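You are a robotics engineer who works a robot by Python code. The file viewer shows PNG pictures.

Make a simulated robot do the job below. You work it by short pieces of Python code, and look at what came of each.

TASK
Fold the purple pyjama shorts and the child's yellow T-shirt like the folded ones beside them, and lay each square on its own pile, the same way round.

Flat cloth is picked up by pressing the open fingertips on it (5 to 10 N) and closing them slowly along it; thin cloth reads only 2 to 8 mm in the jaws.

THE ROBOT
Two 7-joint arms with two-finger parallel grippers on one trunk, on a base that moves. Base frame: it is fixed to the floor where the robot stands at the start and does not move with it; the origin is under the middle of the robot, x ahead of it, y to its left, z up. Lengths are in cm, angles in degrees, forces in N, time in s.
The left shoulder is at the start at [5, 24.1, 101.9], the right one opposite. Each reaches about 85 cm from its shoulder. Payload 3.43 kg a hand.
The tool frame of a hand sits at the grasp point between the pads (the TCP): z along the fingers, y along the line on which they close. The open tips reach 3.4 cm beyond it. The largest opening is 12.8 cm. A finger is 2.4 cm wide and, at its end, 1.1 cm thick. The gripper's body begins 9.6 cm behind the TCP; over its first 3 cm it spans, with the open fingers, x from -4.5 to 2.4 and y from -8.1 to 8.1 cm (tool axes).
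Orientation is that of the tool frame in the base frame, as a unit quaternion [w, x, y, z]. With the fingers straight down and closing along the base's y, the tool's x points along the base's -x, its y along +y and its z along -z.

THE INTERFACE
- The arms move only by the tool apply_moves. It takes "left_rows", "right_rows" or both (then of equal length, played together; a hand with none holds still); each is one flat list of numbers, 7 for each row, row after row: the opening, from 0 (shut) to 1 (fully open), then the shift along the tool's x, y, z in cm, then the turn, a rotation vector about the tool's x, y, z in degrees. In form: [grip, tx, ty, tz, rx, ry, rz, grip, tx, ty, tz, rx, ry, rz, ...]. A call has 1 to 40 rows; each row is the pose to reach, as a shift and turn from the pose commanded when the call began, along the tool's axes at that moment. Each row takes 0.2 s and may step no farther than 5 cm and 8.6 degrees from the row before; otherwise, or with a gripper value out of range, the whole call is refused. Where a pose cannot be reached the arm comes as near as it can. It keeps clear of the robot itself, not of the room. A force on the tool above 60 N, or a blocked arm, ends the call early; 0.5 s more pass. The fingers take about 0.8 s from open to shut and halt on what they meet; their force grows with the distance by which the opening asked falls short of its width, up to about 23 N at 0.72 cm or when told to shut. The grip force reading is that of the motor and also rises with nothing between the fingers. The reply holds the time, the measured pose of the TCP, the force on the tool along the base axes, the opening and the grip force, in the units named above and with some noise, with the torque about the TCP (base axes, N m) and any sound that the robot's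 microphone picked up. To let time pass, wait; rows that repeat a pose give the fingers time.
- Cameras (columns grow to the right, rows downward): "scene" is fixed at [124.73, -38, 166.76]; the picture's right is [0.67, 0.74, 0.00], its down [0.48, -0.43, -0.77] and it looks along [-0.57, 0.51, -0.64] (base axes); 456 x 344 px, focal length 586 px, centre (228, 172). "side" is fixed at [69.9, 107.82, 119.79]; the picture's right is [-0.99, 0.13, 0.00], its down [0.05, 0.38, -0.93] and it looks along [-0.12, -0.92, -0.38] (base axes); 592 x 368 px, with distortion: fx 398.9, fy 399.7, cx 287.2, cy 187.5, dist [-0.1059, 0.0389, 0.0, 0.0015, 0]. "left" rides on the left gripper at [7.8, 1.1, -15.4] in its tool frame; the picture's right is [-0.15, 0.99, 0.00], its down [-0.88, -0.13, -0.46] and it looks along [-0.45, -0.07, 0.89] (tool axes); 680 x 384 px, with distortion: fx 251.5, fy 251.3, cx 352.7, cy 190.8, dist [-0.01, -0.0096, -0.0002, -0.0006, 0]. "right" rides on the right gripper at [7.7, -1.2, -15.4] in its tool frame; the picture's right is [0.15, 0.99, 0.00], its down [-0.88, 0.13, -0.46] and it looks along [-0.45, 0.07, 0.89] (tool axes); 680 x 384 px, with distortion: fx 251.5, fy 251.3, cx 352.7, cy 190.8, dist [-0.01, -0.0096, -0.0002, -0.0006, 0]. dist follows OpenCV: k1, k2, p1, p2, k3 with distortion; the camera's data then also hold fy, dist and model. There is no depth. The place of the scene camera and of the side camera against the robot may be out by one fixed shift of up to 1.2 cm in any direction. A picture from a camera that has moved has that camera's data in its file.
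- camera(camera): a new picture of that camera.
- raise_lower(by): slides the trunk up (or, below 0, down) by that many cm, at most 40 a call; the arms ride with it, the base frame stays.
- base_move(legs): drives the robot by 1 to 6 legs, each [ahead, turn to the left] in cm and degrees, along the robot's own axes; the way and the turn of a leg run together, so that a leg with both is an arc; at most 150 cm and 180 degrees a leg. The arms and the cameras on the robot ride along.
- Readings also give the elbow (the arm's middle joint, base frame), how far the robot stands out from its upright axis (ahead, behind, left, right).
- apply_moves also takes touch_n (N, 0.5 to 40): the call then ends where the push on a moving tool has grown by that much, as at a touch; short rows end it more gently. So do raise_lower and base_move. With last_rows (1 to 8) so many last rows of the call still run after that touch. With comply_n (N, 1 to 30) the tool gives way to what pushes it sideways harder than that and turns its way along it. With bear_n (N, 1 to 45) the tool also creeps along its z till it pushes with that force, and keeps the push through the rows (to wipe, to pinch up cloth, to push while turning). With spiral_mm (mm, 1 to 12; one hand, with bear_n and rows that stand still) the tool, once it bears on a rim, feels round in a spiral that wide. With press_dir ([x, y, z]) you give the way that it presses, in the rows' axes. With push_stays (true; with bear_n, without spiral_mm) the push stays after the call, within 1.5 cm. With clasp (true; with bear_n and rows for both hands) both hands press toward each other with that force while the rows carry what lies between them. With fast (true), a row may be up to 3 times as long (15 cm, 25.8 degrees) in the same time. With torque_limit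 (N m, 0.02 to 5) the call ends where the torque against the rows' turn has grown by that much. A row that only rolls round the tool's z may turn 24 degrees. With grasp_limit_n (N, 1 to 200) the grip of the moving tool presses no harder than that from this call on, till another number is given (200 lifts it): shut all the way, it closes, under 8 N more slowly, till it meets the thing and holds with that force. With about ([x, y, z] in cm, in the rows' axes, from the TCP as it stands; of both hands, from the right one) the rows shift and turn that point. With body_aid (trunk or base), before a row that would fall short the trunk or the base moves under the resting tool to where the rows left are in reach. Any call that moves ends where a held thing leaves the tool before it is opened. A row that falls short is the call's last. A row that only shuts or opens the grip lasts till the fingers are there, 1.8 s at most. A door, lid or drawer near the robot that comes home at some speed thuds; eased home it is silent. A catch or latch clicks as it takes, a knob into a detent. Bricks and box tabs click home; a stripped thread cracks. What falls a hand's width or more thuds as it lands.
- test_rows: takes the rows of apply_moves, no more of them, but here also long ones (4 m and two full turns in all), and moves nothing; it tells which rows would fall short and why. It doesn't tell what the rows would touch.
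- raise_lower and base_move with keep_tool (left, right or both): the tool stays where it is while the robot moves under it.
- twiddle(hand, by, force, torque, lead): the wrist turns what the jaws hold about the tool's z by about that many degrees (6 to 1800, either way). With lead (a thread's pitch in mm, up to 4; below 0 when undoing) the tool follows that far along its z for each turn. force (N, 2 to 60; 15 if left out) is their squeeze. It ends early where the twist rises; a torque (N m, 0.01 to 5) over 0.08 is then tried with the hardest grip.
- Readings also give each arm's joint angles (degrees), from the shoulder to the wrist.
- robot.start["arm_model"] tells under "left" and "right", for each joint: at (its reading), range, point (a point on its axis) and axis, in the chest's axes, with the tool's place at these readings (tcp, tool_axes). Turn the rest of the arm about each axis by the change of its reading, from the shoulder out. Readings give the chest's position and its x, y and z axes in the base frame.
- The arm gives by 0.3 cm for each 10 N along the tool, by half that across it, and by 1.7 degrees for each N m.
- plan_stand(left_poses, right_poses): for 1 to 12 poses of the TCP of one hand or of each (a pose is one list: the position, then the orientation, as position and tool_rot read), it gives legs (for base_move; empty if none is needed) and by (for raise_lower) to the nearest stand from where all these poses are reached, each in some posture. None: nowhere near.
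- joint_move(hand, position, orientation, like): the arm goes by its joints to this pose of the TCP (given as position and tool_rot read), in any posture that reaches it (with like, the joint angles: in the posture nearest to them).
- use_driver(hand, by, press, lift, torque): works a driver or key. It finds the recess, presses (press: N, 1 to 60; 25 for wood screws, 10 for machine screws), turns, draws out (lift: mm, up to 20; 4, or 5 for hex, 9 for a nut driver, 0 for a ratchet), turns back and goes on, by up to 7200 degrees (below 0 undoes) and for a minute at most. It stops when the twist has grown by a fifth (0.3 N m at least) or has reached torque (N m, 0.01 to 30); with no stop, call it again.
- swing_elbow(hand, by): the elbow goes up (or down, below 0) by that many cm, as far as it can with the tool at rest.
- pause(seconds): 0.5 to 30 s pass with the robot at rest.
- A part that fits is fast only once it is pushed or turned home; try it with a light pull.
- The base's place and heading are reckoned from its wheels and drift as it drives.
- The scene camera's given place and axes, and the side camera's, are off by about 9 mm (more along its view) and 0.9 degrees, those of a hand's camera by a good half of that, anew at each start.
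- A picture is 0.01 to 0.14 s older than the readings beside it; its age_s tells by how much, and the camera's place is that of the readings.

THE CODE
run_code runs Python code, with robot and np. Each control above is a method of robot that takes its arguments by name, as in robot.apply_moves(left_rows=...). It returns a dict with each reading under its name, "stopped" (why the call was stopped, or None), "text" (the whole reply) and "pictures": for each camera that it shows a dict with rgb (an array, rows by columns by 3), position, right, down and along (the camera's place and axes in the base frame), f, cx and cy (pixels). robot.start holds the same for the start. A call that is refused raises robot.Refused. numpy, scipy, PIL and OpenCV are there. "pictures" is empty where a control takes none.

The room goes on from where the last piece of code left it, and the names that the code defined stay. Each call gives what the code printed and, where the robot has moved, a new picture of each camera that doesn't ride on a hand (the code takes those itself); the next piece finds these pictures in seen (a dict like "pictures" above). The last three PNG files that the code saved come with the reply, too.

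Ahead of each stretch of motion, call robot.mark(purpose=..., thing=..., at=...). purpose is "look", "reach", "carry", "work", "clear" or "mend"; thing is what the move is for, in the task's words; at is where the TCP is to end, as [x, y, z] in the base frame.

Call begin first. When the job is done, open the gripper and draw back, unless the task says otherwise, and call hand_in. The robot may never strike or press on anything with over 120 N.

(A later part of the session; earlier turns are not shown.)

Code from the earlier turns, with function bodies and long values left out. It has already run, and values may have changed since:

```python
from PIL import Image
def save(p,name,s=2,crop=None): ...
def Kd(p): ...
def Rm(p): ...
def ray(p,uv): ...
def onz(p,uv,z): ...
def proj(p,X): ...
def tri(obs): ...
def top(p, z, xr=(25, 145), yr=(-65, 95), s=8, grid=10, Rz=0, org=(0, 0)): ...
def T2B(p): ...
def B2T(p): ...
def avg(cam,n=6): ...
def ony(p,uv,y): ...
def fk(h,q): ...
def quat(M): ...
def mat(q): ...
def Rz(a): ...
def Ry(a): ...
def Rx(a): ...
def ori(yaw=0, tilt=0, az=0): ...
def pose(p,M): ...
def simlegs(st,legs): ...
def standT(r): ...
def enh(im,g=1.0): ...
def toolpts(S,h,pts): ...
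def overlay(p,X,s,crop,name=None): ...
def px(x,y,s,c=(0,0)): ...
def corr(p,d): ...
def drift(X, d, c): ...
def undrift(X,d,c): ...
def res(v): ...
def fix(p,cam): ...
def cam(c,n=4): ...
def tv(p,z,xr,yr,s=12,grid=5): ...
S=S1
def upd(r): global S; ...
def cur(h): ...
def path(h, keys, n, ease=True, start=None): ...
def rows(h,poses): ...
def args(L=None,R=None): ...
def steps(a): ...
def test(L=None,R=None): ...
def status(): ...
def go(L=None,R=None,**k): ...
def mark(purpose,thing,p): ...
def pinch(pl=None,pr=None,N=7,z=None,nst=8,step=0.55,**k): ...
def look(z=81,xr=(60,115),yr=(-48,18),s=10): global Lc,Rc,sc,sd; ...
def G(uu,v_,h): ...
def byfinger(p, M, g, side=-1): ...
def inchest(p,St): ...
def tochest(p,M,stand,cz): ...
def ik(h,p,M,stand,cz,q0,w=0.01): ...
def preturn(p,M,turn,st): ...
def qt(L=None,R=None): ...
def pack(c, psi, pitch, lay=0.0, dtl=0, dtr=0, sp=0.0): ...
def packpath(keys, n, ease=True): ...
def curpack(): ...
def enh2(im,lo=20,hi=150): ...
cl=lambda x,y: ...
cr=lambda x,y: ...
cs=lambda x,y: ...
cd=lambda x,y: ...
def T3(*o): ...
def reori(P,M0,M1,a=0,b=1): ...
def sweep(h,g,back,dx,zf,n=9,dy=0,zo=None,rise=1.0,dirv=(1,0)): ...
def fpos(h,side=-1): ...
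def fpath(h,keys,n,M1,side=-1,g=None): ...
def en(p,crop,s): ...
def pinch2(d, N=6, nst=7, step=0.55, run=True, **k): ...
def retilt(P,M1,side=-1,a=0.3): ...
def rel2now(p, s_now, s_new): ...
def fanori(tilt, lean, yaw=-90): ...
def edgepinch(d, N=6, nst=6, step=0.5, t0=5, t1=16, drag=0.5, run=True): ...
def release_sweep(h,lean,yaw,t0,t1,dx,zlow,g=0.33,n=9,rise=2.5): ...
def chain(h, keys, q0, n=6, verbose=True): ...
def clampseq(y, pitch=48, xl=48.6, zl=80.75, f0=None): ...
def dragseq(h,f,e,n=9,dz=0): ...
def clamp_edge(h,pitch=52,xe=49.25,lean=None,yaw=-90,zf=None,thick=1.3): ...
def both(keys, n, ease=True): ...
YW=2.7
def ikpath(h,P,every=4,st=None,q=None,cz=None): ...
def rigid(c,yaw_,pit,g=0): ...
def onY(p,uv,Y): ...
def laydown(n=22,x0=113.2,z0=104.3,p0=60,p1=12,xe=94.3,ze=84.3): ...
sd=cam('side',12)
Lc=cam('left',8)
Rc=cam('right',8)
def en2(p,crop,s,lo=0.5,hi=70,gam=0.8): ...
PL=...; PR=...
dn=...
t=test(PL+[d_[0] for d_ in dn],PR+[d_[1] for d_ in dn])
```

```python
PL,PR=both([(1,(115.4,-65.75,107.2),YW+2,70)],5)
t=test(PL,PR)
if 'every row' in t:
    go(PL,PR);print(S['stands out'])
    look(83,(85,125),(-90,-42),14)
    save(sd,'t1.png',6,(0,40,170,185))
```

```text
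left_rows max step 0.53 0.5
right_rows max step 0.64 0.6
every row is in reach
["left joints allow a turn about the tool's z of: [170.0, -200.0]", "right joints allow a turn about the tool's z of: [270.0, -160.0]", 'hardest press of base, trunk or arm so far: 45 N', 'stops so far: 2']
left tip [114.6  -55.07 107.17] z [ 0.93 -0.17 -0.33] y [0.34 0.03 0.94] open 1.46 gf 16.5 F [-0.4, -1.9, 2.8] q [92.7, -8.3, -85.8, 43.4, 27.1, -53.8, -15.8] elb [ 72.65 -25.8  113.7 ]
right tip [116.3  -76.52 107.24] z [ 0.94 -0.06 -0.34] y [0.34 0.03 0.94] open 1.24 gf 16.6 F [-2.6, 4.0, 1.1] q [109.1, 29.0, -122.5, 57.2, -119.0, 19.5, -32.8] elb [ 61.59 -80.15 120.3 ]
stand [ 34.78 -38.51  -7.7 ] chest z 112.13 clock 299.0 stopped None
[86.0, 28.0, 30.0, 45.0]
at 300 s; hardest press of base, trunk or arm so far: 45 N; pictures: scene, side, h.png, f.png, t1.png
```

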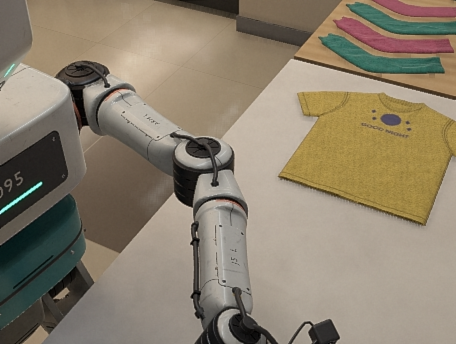

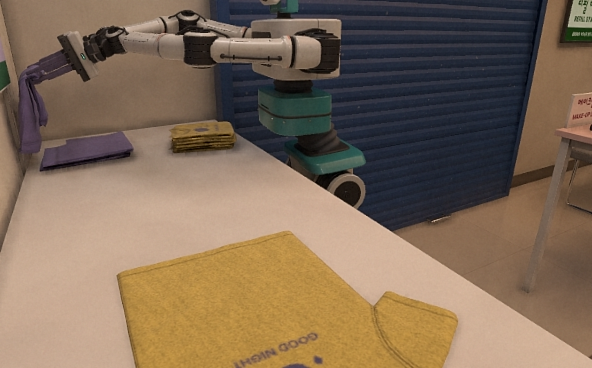

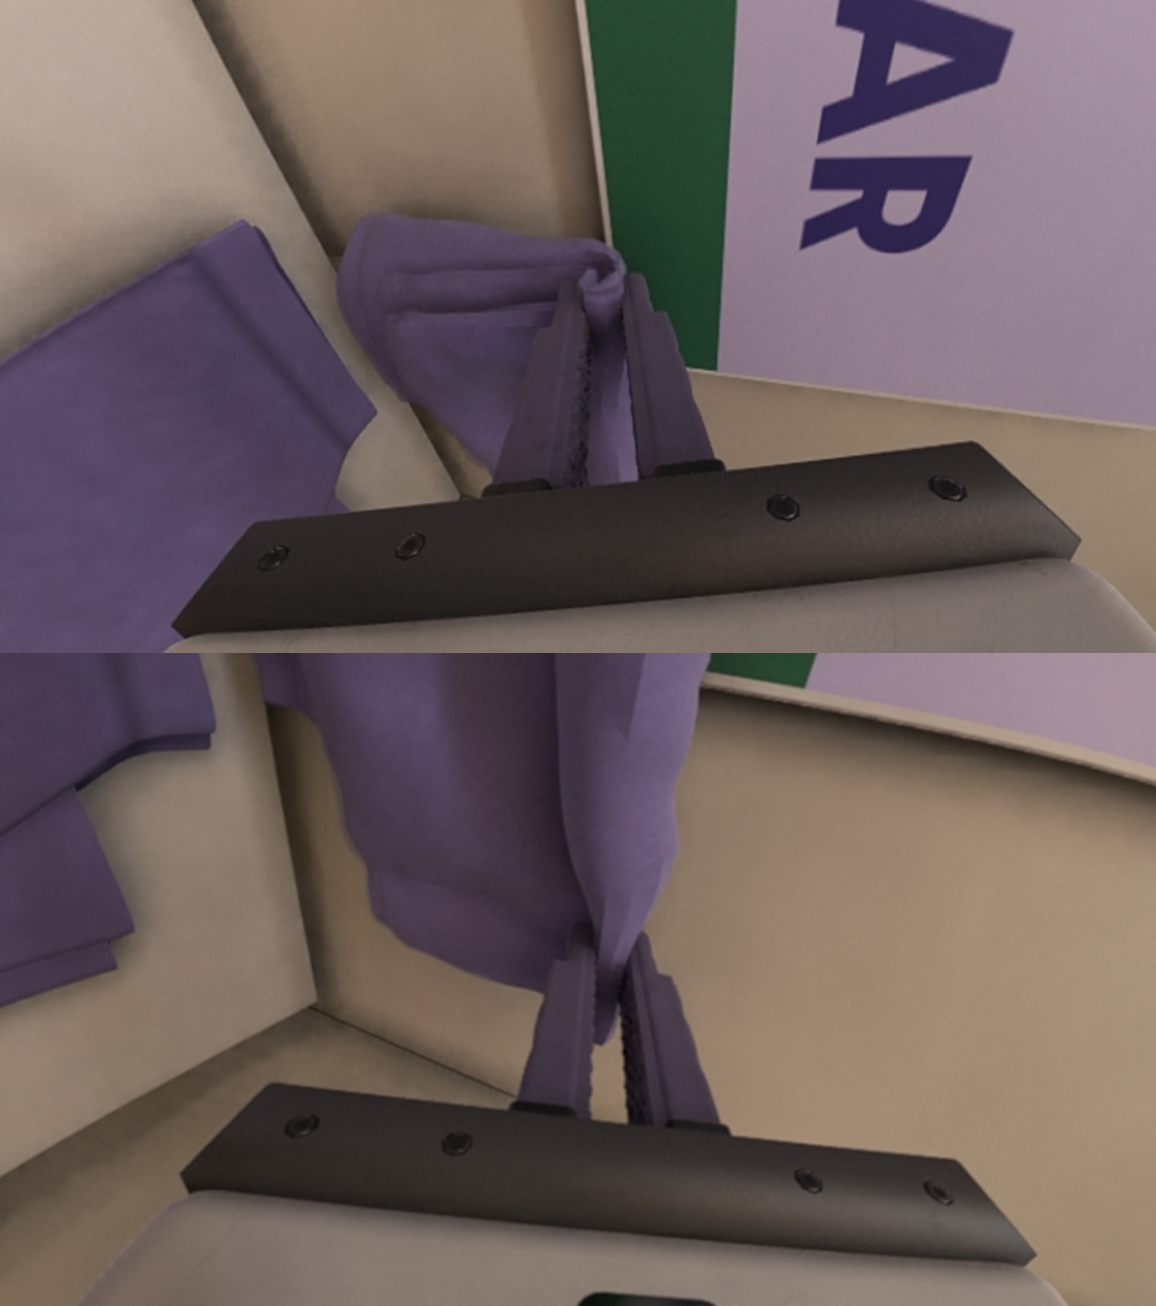

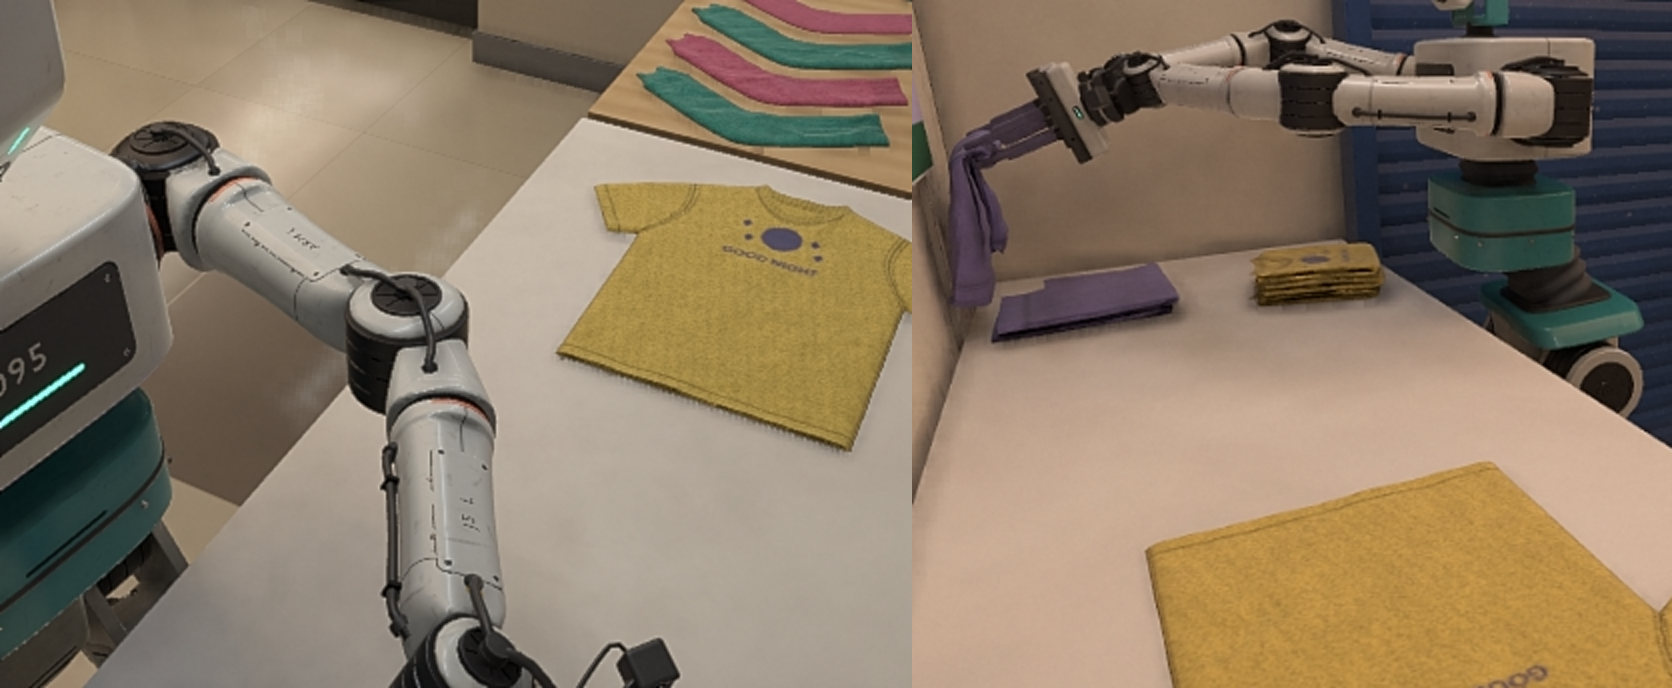

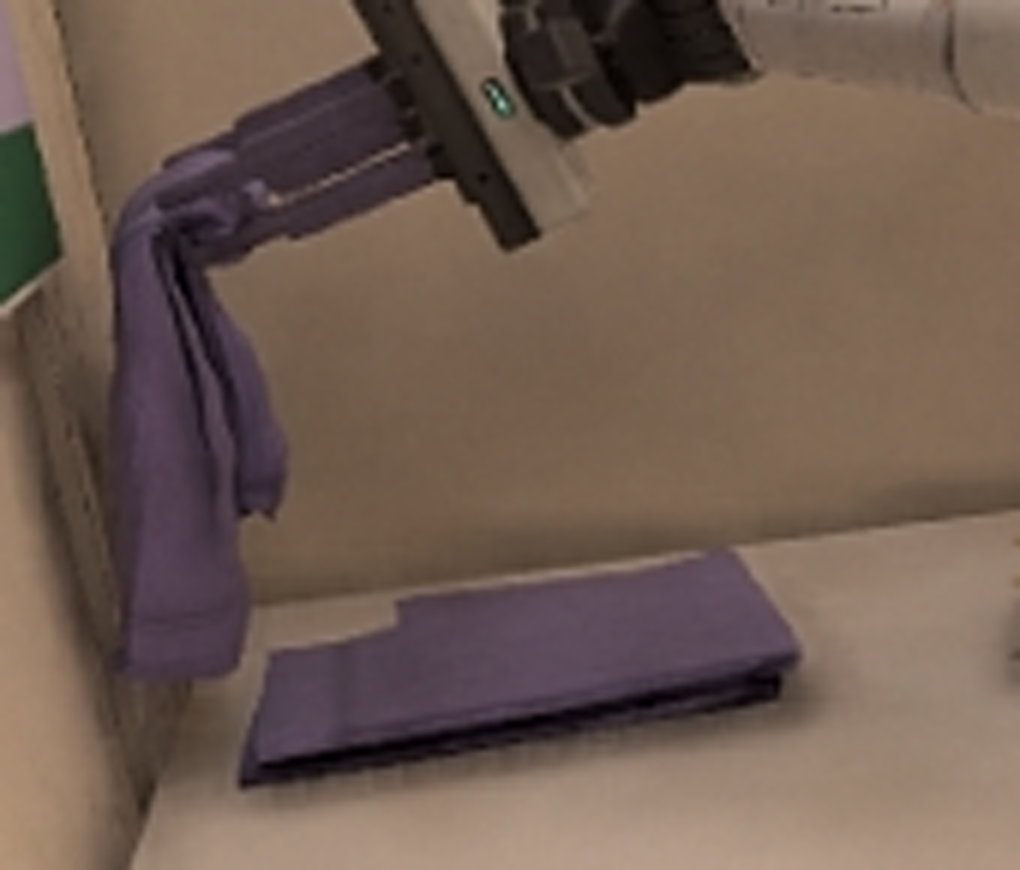

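```python
PL,PR=both([(.4,(115.3,-65.4,102.2),YW+1.5,69),(.7,(112.9,-65.5,99.3),YW+0.8,64),(1,(110.6,-65.65,96.8),YW,57)],13,ease=False)
t=test(PL,PR)
if 'every row' in t:
    mark('carry','purple pyjama shorts',(94.3,-66.4,84.7));go(PL,PR);print(S['stands out'])
    look(83,(85,125),(-90,-42),14)
    save(sd,'t1.png',7,(0,70,150,185))
```

```text
left_rows max step 1.05 1.8
right_rows max step 1.07 1.8
every row is in reach
["left joints allow a turn about the tool's z of: [180.0, -200.0]", "right joints allow a turn about the tool's z of: [260.0, -150.0]", 'hardest press of base, trunk or arm so far: 45 N', 'stops so far: 2']
left tip [110.06 -54.86  96.8 ] z [ 0.82 -0.2  -0.53] y [0.54 0.02 0.84] open 1.46 gf 16.4 F [-0.5, -1.5, 3.0] q [86.9, -3.1, -86.3, 54.5, 34.3, -59.0, -15.3] elb [ 73.41 -23.1  110.5 ]
right tip [111.1  -76.4   96.83] z [ 0.83 -0.1  -0.54] y [0.55 0.03 0.84] open 1.24 gf 16.8 F [-1.7, 2.8, 1.4] q [106.5, 33.3, -122.3, 68.2, -117.8, 30.2, -34.3] elb [ 60.69 -82.05 118.6 ]
stand [ 34.78 -38.51  -7.7 ] chest z 112.04 clock 303.2 stopped None
[81.0, 28.0, 29.0, 47.0]
at 303 s; hardest press of base, trunk or arm so far: 45 N; pictures: scene, side, h.png, f.png, t1.png
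```

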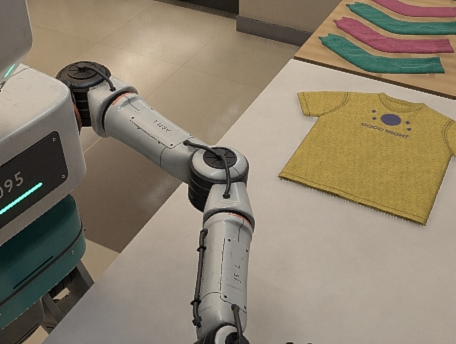

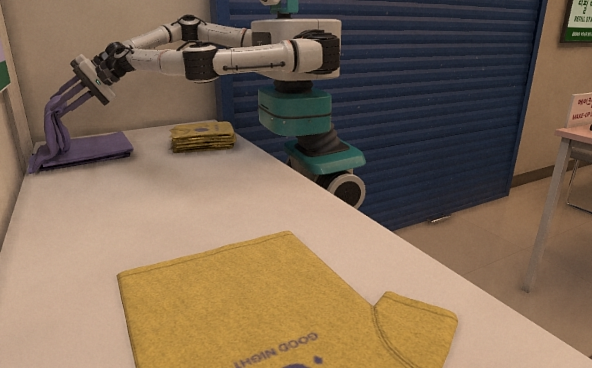

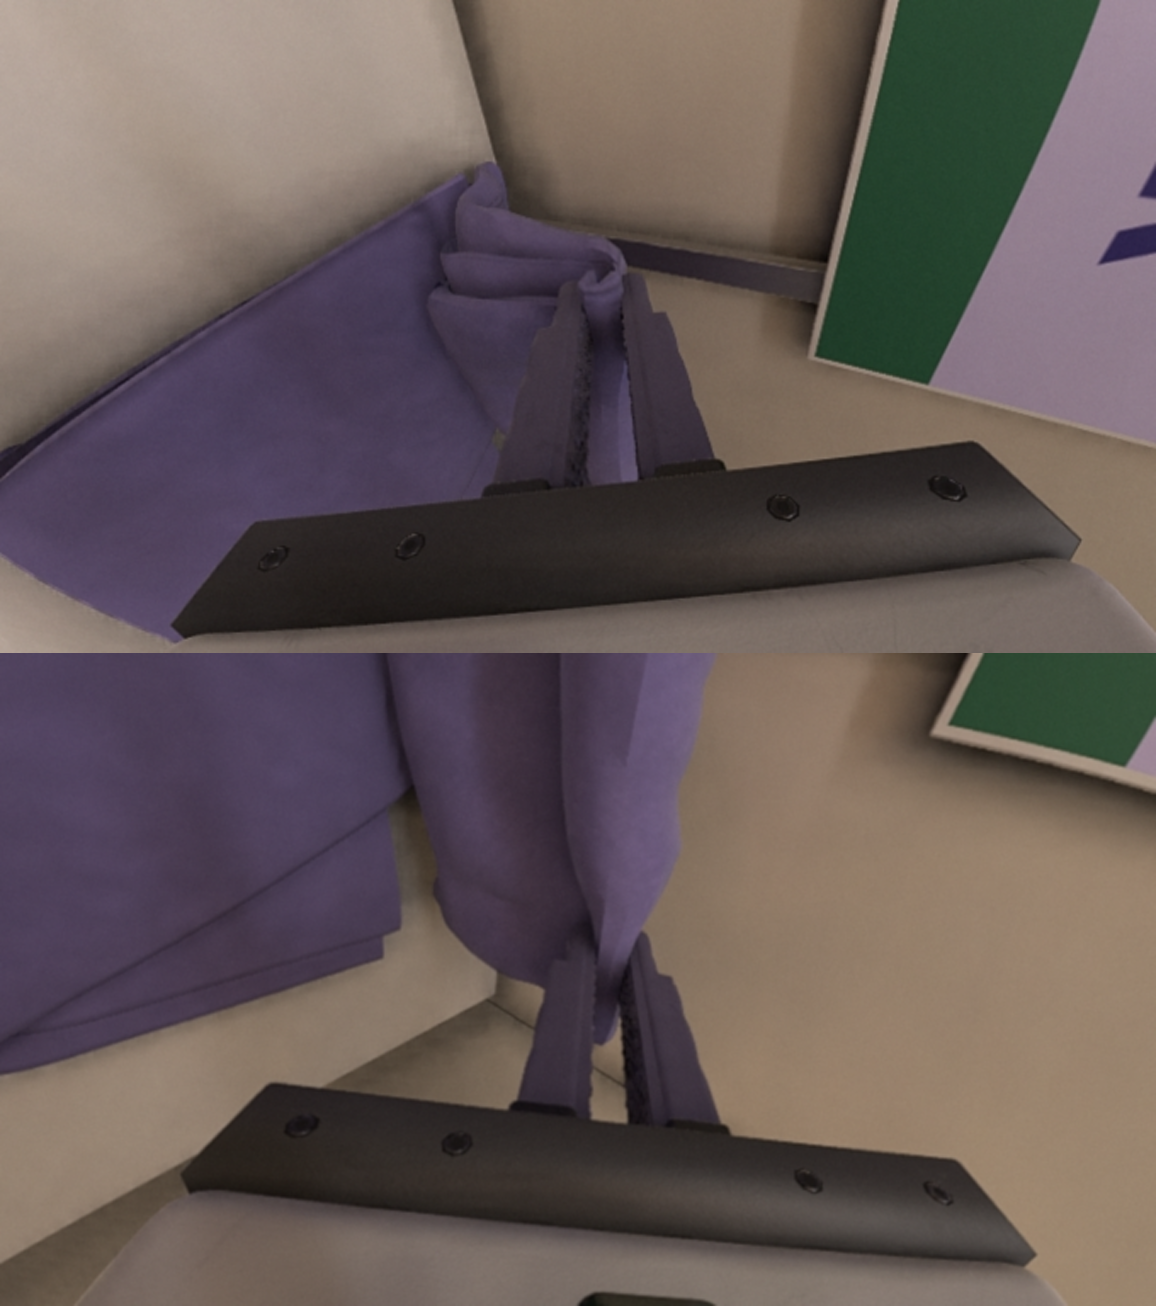

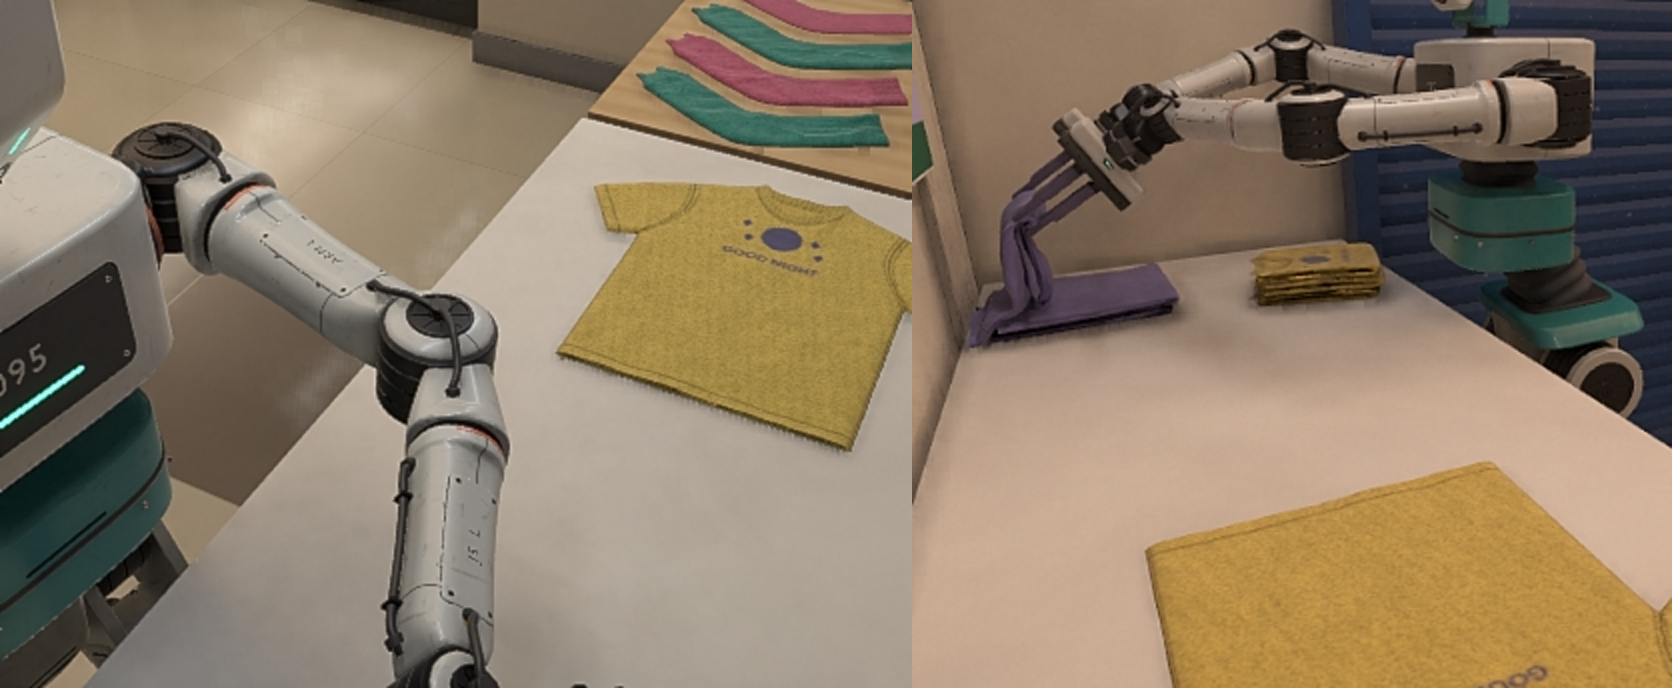

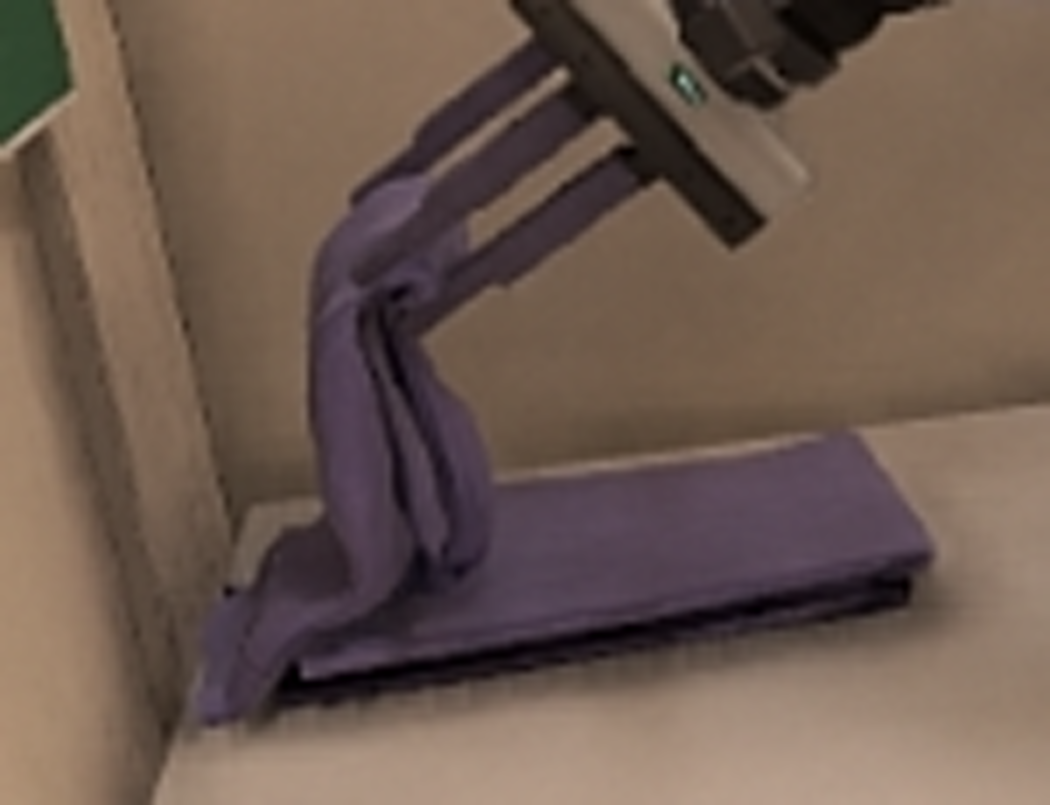

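```python
PL,PR=both([(.14,(107.9,-65.8,95.7),YW,48),(.38,(103.8,-66.0,93.2),YW,37),(.64,(99.4,-66.2,89.9),YW,27),(.88,(95.6,-66.4,86.3),YW,18),(1,(94.2,-66.45,84.8),YW,15)],19,ease=False)
t=test(PL,PR)
if 'every row' in t:
    mark('carry','purple pyjama shorts',(94.2,-66.45,84.8));go(PL,PR);print(S['stands out'])
    look(84.5,(82,122),(-90,-44),15)
    sd=cam('side',10);Image.fromarray(en2(sd,(28,115,140,178),12,hi=80)).save('f.png')
```

```text
left_rows max step 1.09 3.4
right_rows max step 1.09 3.3
every row is in reach
["left joints allow a turn about the tool's z of: [150.0, -210.0]", "right joints allow a turn about the tool's z of: [240.0, -100.0]", 'hardest press of base, trunk or arm so far: 45 N', 'stops so far: 2']
left tip [ 93.78 -55.7   84.92] z [ 0.27 -0.23 -0.94] y [0.96 0.04 0.27] open 1.24 gf 22.7 F [1.8, -0.8, 4.7] q [80.0, -2.6, -76.5, 59.0, 64.8, -77.9, -21.6] elb [ 73.23 -22.71 107.21]
right tip [ 94.85 -77.12  84.96] z [ 0.27 -0.13 -0.95] y [0.96 0.05 0.27] open 1.27 gf 17.4 F [0.9, 1.1, 2.7] q [107.4, 34.8, -124.2, 72.0, -82.5, 61.1, -64.2] elb [ 60.04 -82.68 118.9 ]
stand [ 34.78 -38.51  -7.7 ] chest z 112.08 clock 307.8 stopped None
[67.0, 28.0, 29.0, 48.0]
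at 309 s; hardest press of base, trunk or arm so far: 45 N; pictures: scene, side, h.png, t1.png, f.png
```

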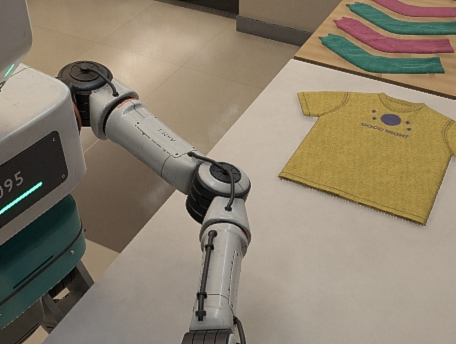

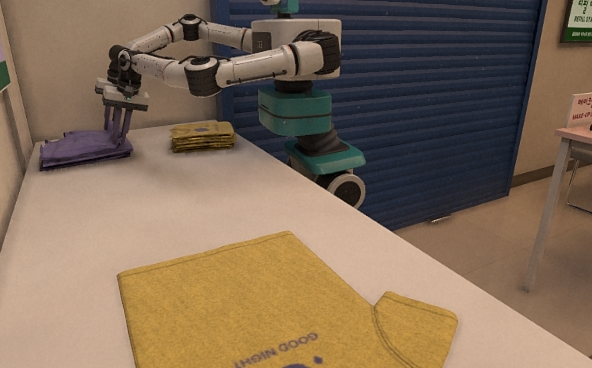

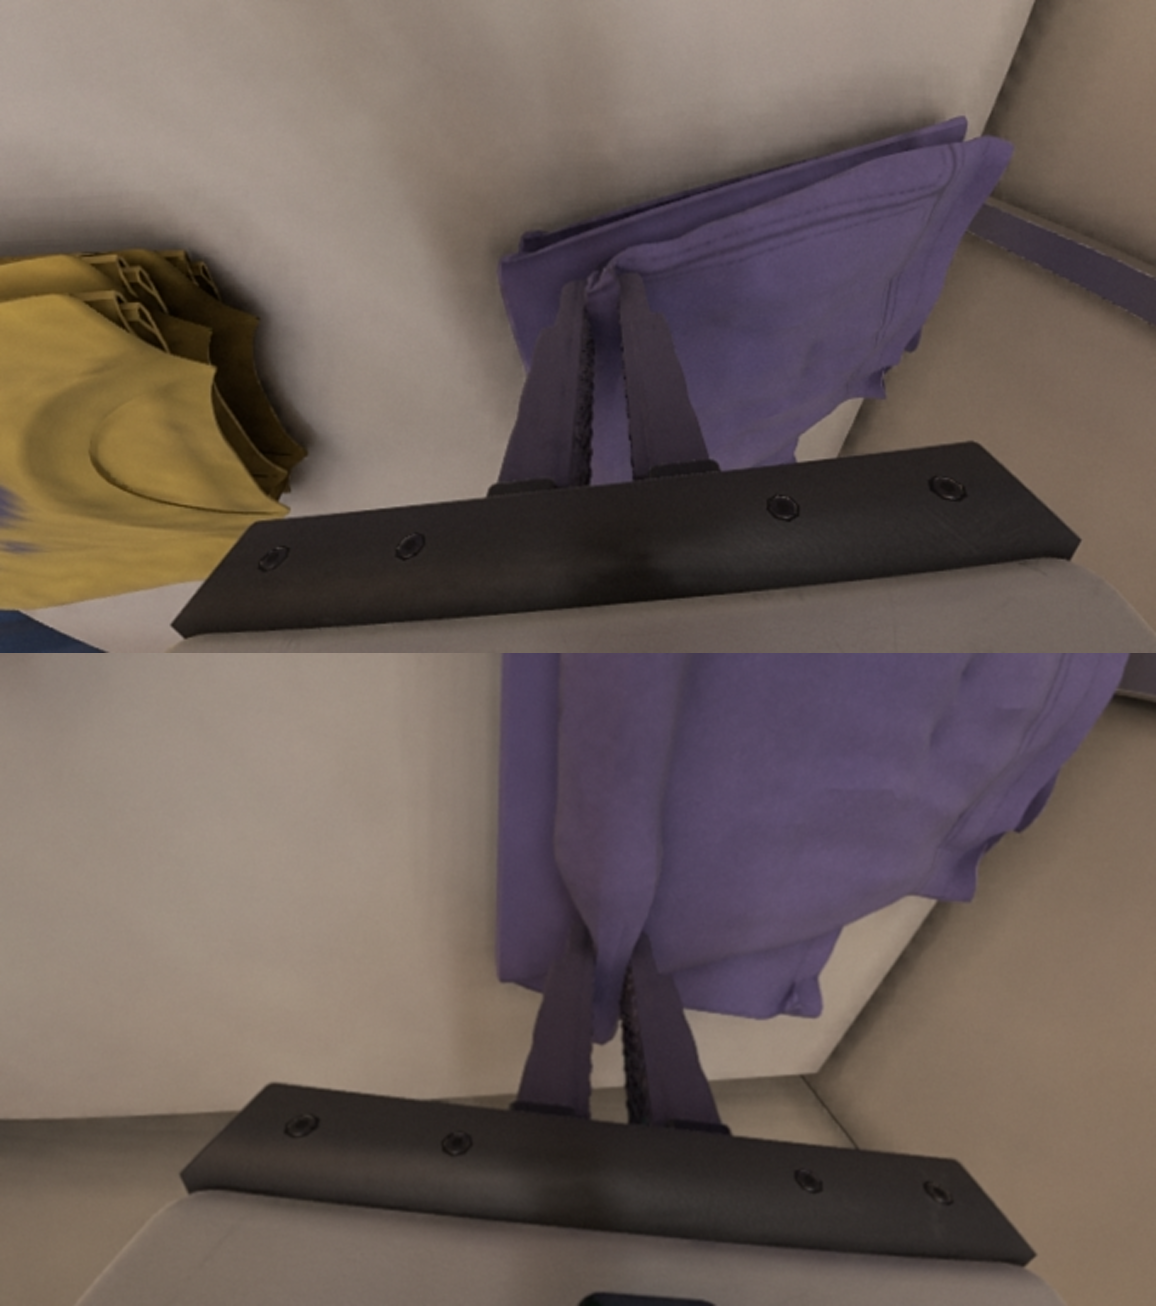

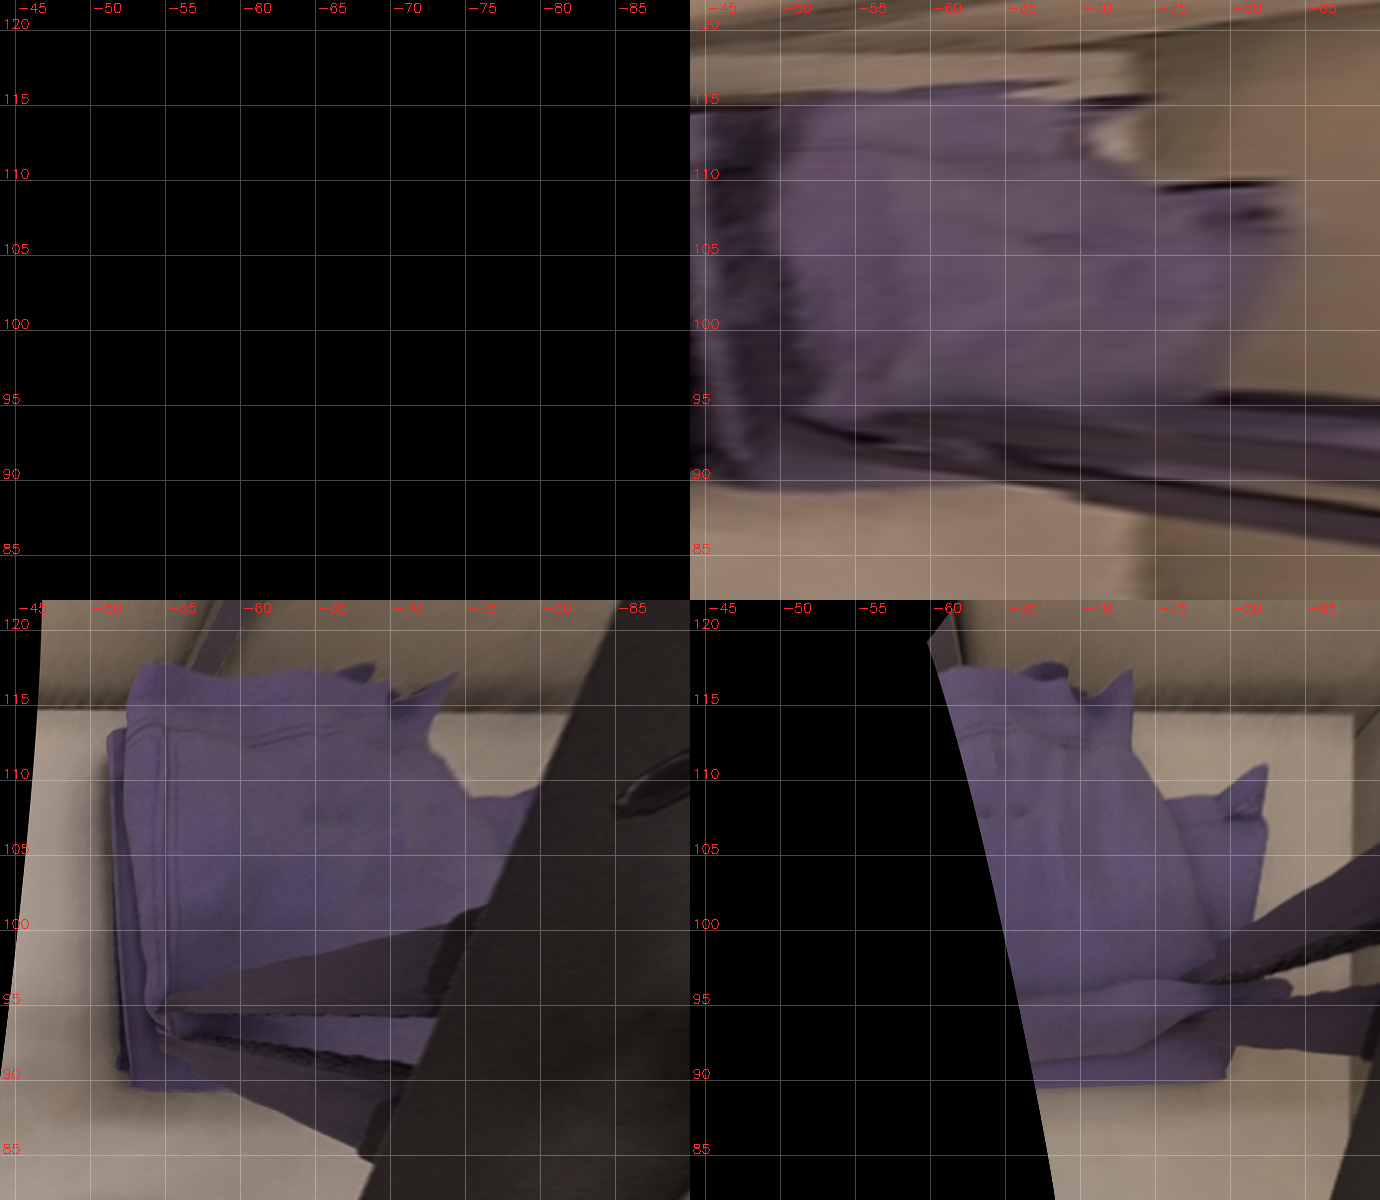

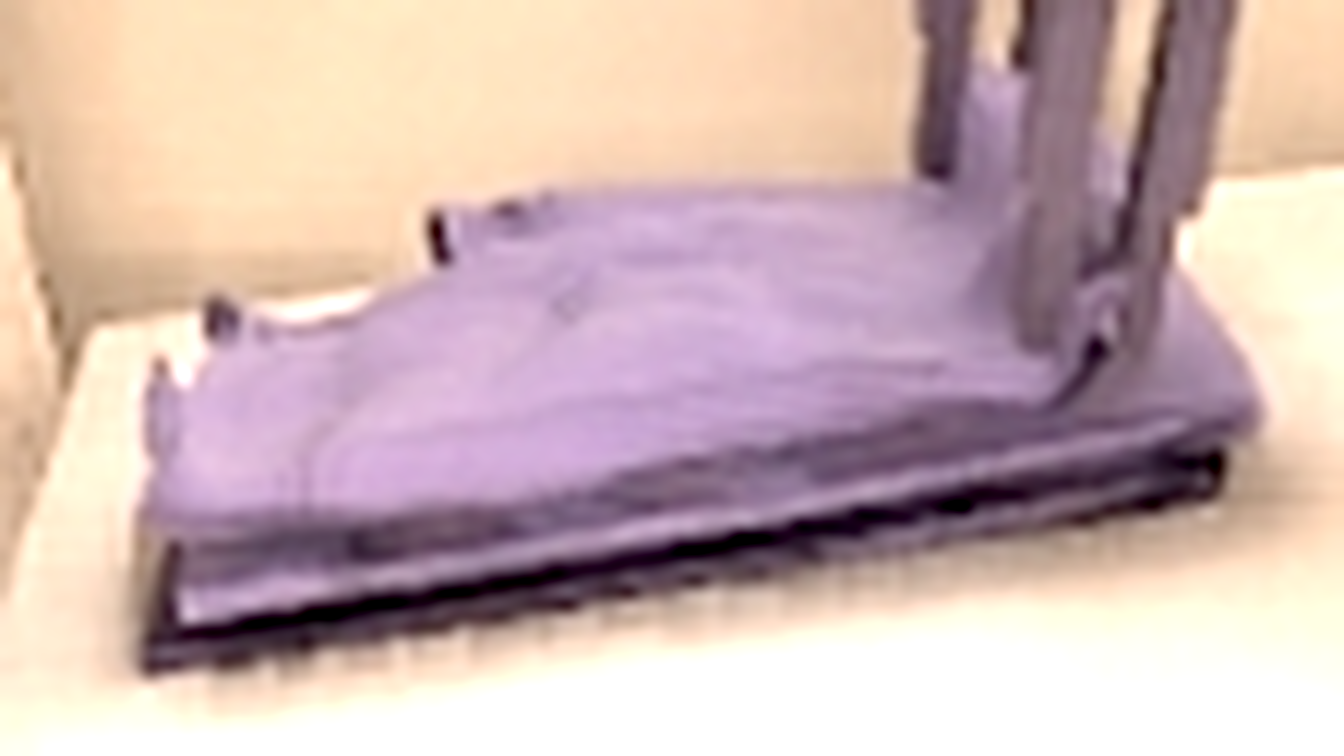

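```python
import inspect
names=['ori','fanori','cur','path','reori','test','go','status','upd','standT','simlegs','rel2now','mark','byfinger','pinch2','edgepinch','release_sweep','sweep','retilt','dragseq','clamp_edge','both','rigid','ikpath','chain','ik','look','cam','tv','T3','px','onz','onY','save','en','en2']
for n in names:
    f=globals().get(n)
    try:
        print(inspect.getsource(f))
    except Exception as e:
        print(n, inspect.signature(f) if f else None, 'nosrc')
status()
```

```text
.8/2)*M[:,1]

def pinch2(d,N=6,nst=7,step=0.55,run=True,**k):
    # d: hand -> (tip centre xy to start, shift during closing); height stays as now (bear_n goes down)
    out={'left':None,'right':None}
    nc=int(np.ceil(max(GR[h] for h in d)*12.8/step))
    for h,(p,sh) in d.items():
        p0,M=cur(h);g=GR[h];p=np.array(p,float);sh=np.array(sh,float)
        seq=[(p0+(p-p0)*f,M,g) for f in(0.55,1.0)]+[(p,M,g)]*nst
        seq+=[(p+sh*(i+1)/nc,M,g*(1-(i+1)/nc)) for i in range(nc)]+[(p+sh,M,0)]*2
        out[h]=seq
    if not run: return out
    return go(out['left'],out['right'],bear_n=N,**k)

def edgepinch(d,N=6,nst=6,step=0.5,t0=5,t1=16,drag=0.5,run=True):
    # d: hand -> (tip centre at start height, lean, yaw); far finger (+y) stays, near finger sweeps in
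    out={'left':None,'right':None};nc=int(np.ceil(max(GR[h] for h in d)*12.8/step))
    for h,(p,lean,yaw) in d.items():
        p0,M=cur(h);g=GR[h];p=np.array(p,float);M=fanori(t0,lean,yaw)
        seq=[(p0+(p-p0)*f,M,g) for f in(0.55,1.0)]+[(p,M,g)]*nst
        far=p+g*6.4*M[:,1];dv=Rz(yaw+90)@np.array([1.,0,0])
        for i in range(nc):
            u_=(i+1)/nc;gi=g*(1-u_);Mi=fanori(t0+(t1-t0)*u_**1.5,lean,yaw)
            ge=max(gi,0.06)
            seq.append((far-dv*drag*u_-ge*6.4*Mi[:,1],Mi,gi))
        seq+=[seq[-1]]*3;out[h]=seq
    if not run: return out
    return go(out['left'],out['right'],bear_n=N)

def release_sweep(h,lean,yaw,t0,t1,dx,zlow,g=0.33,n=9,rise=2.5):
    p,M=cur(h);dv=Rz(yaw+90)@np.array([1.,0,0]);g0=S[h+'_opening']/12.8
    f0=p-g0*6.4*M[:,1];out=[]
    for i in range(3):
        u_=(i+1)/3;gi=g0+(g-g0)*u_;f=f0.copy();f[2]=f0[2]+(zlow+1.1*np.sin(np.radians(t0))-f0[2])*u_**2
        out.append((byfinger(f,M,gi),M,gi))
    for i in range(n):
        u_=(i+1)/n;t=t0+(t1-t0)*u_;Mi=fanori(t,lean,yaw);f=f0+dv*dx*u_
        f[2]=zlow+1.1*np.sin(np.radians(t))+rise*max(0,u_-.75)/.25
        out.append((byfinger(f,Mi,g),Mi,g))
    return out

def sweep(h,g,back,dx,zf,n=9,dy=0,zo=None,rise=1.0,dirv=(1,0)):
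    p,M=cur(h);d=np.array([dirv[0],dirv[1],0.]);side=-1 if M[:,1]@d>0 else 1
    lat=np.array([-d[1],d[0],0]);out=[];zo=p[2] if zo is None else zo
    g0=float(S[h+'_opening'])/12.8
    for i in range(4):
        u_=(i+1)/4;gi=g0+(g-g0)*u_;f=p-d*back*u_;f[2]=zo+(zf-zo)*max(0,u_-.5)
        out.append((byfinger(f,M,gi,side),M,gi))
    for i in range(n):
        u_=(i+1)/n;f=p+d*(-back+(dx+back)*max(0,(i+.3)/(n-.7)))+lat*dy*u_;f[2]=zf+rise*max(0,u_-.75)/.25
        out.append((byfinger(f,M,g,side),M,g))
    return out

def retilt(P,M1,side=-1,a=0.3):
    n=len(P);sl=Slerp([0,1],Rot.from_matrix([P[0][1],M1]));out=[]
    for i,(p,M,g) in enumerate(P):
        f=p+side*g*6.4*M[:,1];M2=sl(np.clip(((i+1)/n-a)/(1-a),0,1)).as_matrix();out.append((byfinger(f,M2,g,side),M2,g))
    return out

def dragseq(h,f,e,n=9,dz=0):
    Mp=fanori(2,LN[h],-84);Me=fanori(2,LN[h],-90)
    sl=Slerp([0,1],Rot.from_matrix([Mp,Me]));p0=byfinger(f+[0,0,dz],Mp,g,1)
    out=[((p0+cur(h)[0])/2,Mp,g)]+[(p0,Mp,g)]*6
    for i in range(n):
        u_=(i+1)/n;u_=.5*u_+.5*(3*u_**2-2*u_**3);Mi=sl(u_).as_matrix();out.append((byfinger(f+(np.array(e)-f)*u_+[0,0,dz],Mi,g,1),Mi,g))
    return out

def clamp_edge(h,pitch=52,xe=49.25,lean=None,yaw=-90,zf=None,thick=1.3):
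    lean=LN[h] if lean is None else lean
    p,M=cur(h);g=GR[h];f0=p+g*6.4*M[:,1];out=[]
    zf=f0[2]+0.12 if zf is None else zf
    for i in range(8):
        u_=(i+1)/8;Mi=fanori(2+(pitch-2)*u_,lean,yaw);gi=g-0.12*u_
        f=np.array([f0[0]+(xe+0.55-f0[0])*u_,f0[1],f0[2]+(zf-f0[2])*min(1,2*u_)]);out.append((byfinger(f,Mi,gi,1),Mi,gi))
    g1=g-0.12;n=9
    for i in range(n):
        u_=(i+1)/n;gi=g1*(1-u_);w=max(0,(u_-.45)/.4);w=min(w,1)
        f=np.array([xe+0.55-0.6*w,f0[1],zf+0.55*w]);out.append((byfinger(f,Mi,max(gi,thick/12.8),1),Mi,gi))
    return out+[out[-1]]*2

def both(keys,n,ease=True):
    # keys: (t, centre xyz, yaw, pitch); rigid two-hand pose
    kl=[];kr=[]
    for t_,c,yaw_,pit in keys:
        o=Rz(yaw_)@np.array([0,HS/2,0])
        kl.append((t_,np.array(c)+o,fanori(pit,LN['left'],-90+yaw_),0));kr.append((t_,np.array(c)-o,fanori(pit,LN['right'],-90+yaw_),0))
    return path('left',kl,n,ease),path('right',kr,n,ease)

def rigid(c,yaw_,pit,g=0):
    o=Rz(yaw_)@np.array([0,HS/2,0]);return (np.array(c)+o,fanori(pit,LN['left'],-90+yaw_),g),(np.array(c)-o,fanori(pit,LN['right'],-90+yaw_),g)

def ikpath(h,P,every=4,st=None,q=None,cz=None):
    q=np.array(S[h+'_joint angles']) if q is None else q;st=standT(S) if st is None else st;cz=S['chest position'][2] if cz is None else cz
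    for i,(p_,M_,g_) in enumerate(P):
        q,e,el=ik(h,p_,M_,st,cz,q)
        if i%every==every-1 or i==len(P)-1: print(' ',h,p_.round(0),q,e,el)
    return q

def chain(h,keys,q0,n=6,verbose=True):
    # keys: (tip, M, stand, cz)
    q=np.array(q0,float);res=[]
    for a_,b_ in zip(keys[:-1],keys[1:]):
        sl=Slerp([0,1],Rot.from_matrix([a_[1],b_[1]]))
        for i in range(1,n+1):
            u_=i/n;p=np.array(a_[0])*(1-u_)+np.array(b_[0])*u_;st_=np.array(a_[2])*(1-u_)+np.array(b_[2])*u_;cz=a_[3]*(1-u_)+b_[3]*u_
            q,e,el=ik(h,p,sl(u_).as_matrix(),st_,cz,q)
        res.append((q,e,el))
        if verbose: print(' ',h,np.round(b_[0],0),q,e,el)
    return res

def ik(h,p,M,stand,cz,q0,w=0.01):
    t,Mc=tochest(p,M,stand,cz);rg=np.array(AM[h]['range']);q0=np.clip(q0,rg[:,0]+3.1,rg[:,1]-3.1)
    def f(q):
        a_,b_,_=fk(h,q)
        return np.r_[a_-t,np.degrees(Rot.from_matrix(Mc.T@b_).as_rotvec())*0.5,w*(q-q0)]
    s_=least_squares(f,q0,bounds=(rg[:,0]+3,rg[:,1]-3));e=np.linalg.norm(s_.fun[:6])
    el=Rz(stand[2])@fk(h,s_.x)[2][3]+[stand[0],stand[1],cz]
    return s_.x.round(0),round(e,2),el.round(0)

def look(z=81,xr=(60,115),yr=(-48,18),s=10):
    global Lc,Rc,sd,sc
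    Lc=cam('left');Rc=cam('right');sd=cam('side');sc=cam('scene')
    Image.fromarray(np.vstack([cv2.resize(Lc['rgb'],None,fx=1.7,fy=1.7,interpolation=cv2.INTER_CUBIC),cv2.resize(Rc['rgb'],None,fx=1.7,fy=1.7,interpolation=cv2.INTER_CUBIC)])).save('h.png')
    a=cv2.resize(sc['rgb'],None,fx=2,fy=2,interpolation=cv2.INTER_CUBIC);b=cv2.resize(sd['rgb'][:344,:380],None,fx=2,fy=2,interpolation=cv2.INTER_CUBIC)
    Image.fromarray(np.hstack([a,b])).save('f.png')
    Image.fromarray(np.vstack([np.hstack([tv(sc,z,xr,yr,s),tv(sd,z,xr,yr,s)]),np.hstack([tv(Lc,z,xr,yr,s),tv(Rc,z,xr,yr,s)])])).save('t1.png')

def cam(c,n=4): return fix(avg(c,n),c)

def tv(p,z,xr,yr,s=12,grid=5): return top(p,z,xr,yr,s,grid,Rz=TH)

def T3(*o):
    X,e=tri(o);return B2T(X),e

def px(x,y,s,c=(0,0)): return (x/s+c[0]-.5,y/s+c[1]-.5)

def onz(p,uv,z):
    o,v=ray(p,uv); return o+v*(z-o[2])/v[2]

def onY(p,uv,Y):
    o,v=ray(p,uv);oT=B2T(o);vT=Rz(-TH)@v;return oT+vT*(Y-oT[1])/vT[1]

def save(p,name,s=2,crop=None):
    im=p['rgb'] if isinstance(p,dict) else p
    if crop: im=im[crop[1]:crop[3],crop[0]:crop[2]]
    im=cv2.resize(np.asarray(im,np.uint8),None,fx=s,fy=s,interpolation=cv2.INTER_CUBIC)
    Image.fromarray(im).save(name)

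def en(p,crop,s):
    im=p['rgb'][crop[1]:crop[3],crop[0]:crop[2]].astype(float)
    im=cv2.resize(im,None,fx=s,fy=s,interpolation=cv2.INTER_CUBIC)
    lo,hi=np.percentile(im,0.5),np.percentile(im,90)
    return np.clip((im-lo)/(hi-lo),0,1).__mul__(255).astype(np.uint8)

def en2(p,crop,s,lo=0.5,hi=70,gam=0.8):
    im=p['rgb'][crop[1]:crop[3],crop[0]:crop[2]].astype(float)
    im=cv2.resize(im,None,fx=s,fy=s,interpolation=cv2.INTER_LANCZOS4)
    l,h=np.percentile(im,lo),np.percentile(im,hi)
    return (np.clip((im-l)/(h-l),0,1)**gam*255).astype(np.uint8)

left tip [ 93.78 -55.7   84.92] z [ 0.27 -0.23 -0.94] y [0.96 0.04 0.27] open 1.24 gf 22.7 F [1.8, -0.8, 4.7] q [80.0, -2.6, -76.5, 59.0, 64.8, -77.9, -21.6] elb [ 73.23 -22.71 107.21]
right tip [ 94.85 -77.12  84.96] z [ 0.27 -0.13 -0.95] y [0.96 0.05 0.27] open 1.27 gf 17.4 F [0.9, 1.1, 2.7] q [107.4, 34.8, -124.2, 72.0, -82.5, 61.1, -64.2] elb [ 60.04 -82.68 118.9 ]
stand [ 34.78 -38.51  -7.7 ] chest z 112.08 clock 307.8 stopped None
at 309 s; hardest press of base, trunk or arm so far: 45 N; pictures: none, as the robot has not moved
```

```python
look(83,(75,125),(-92,-38),9)
```

```text
at 309 s; hardest press of base, trunk or arm so far: 45 N; pictures: h.png, f.png, t1.png
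```

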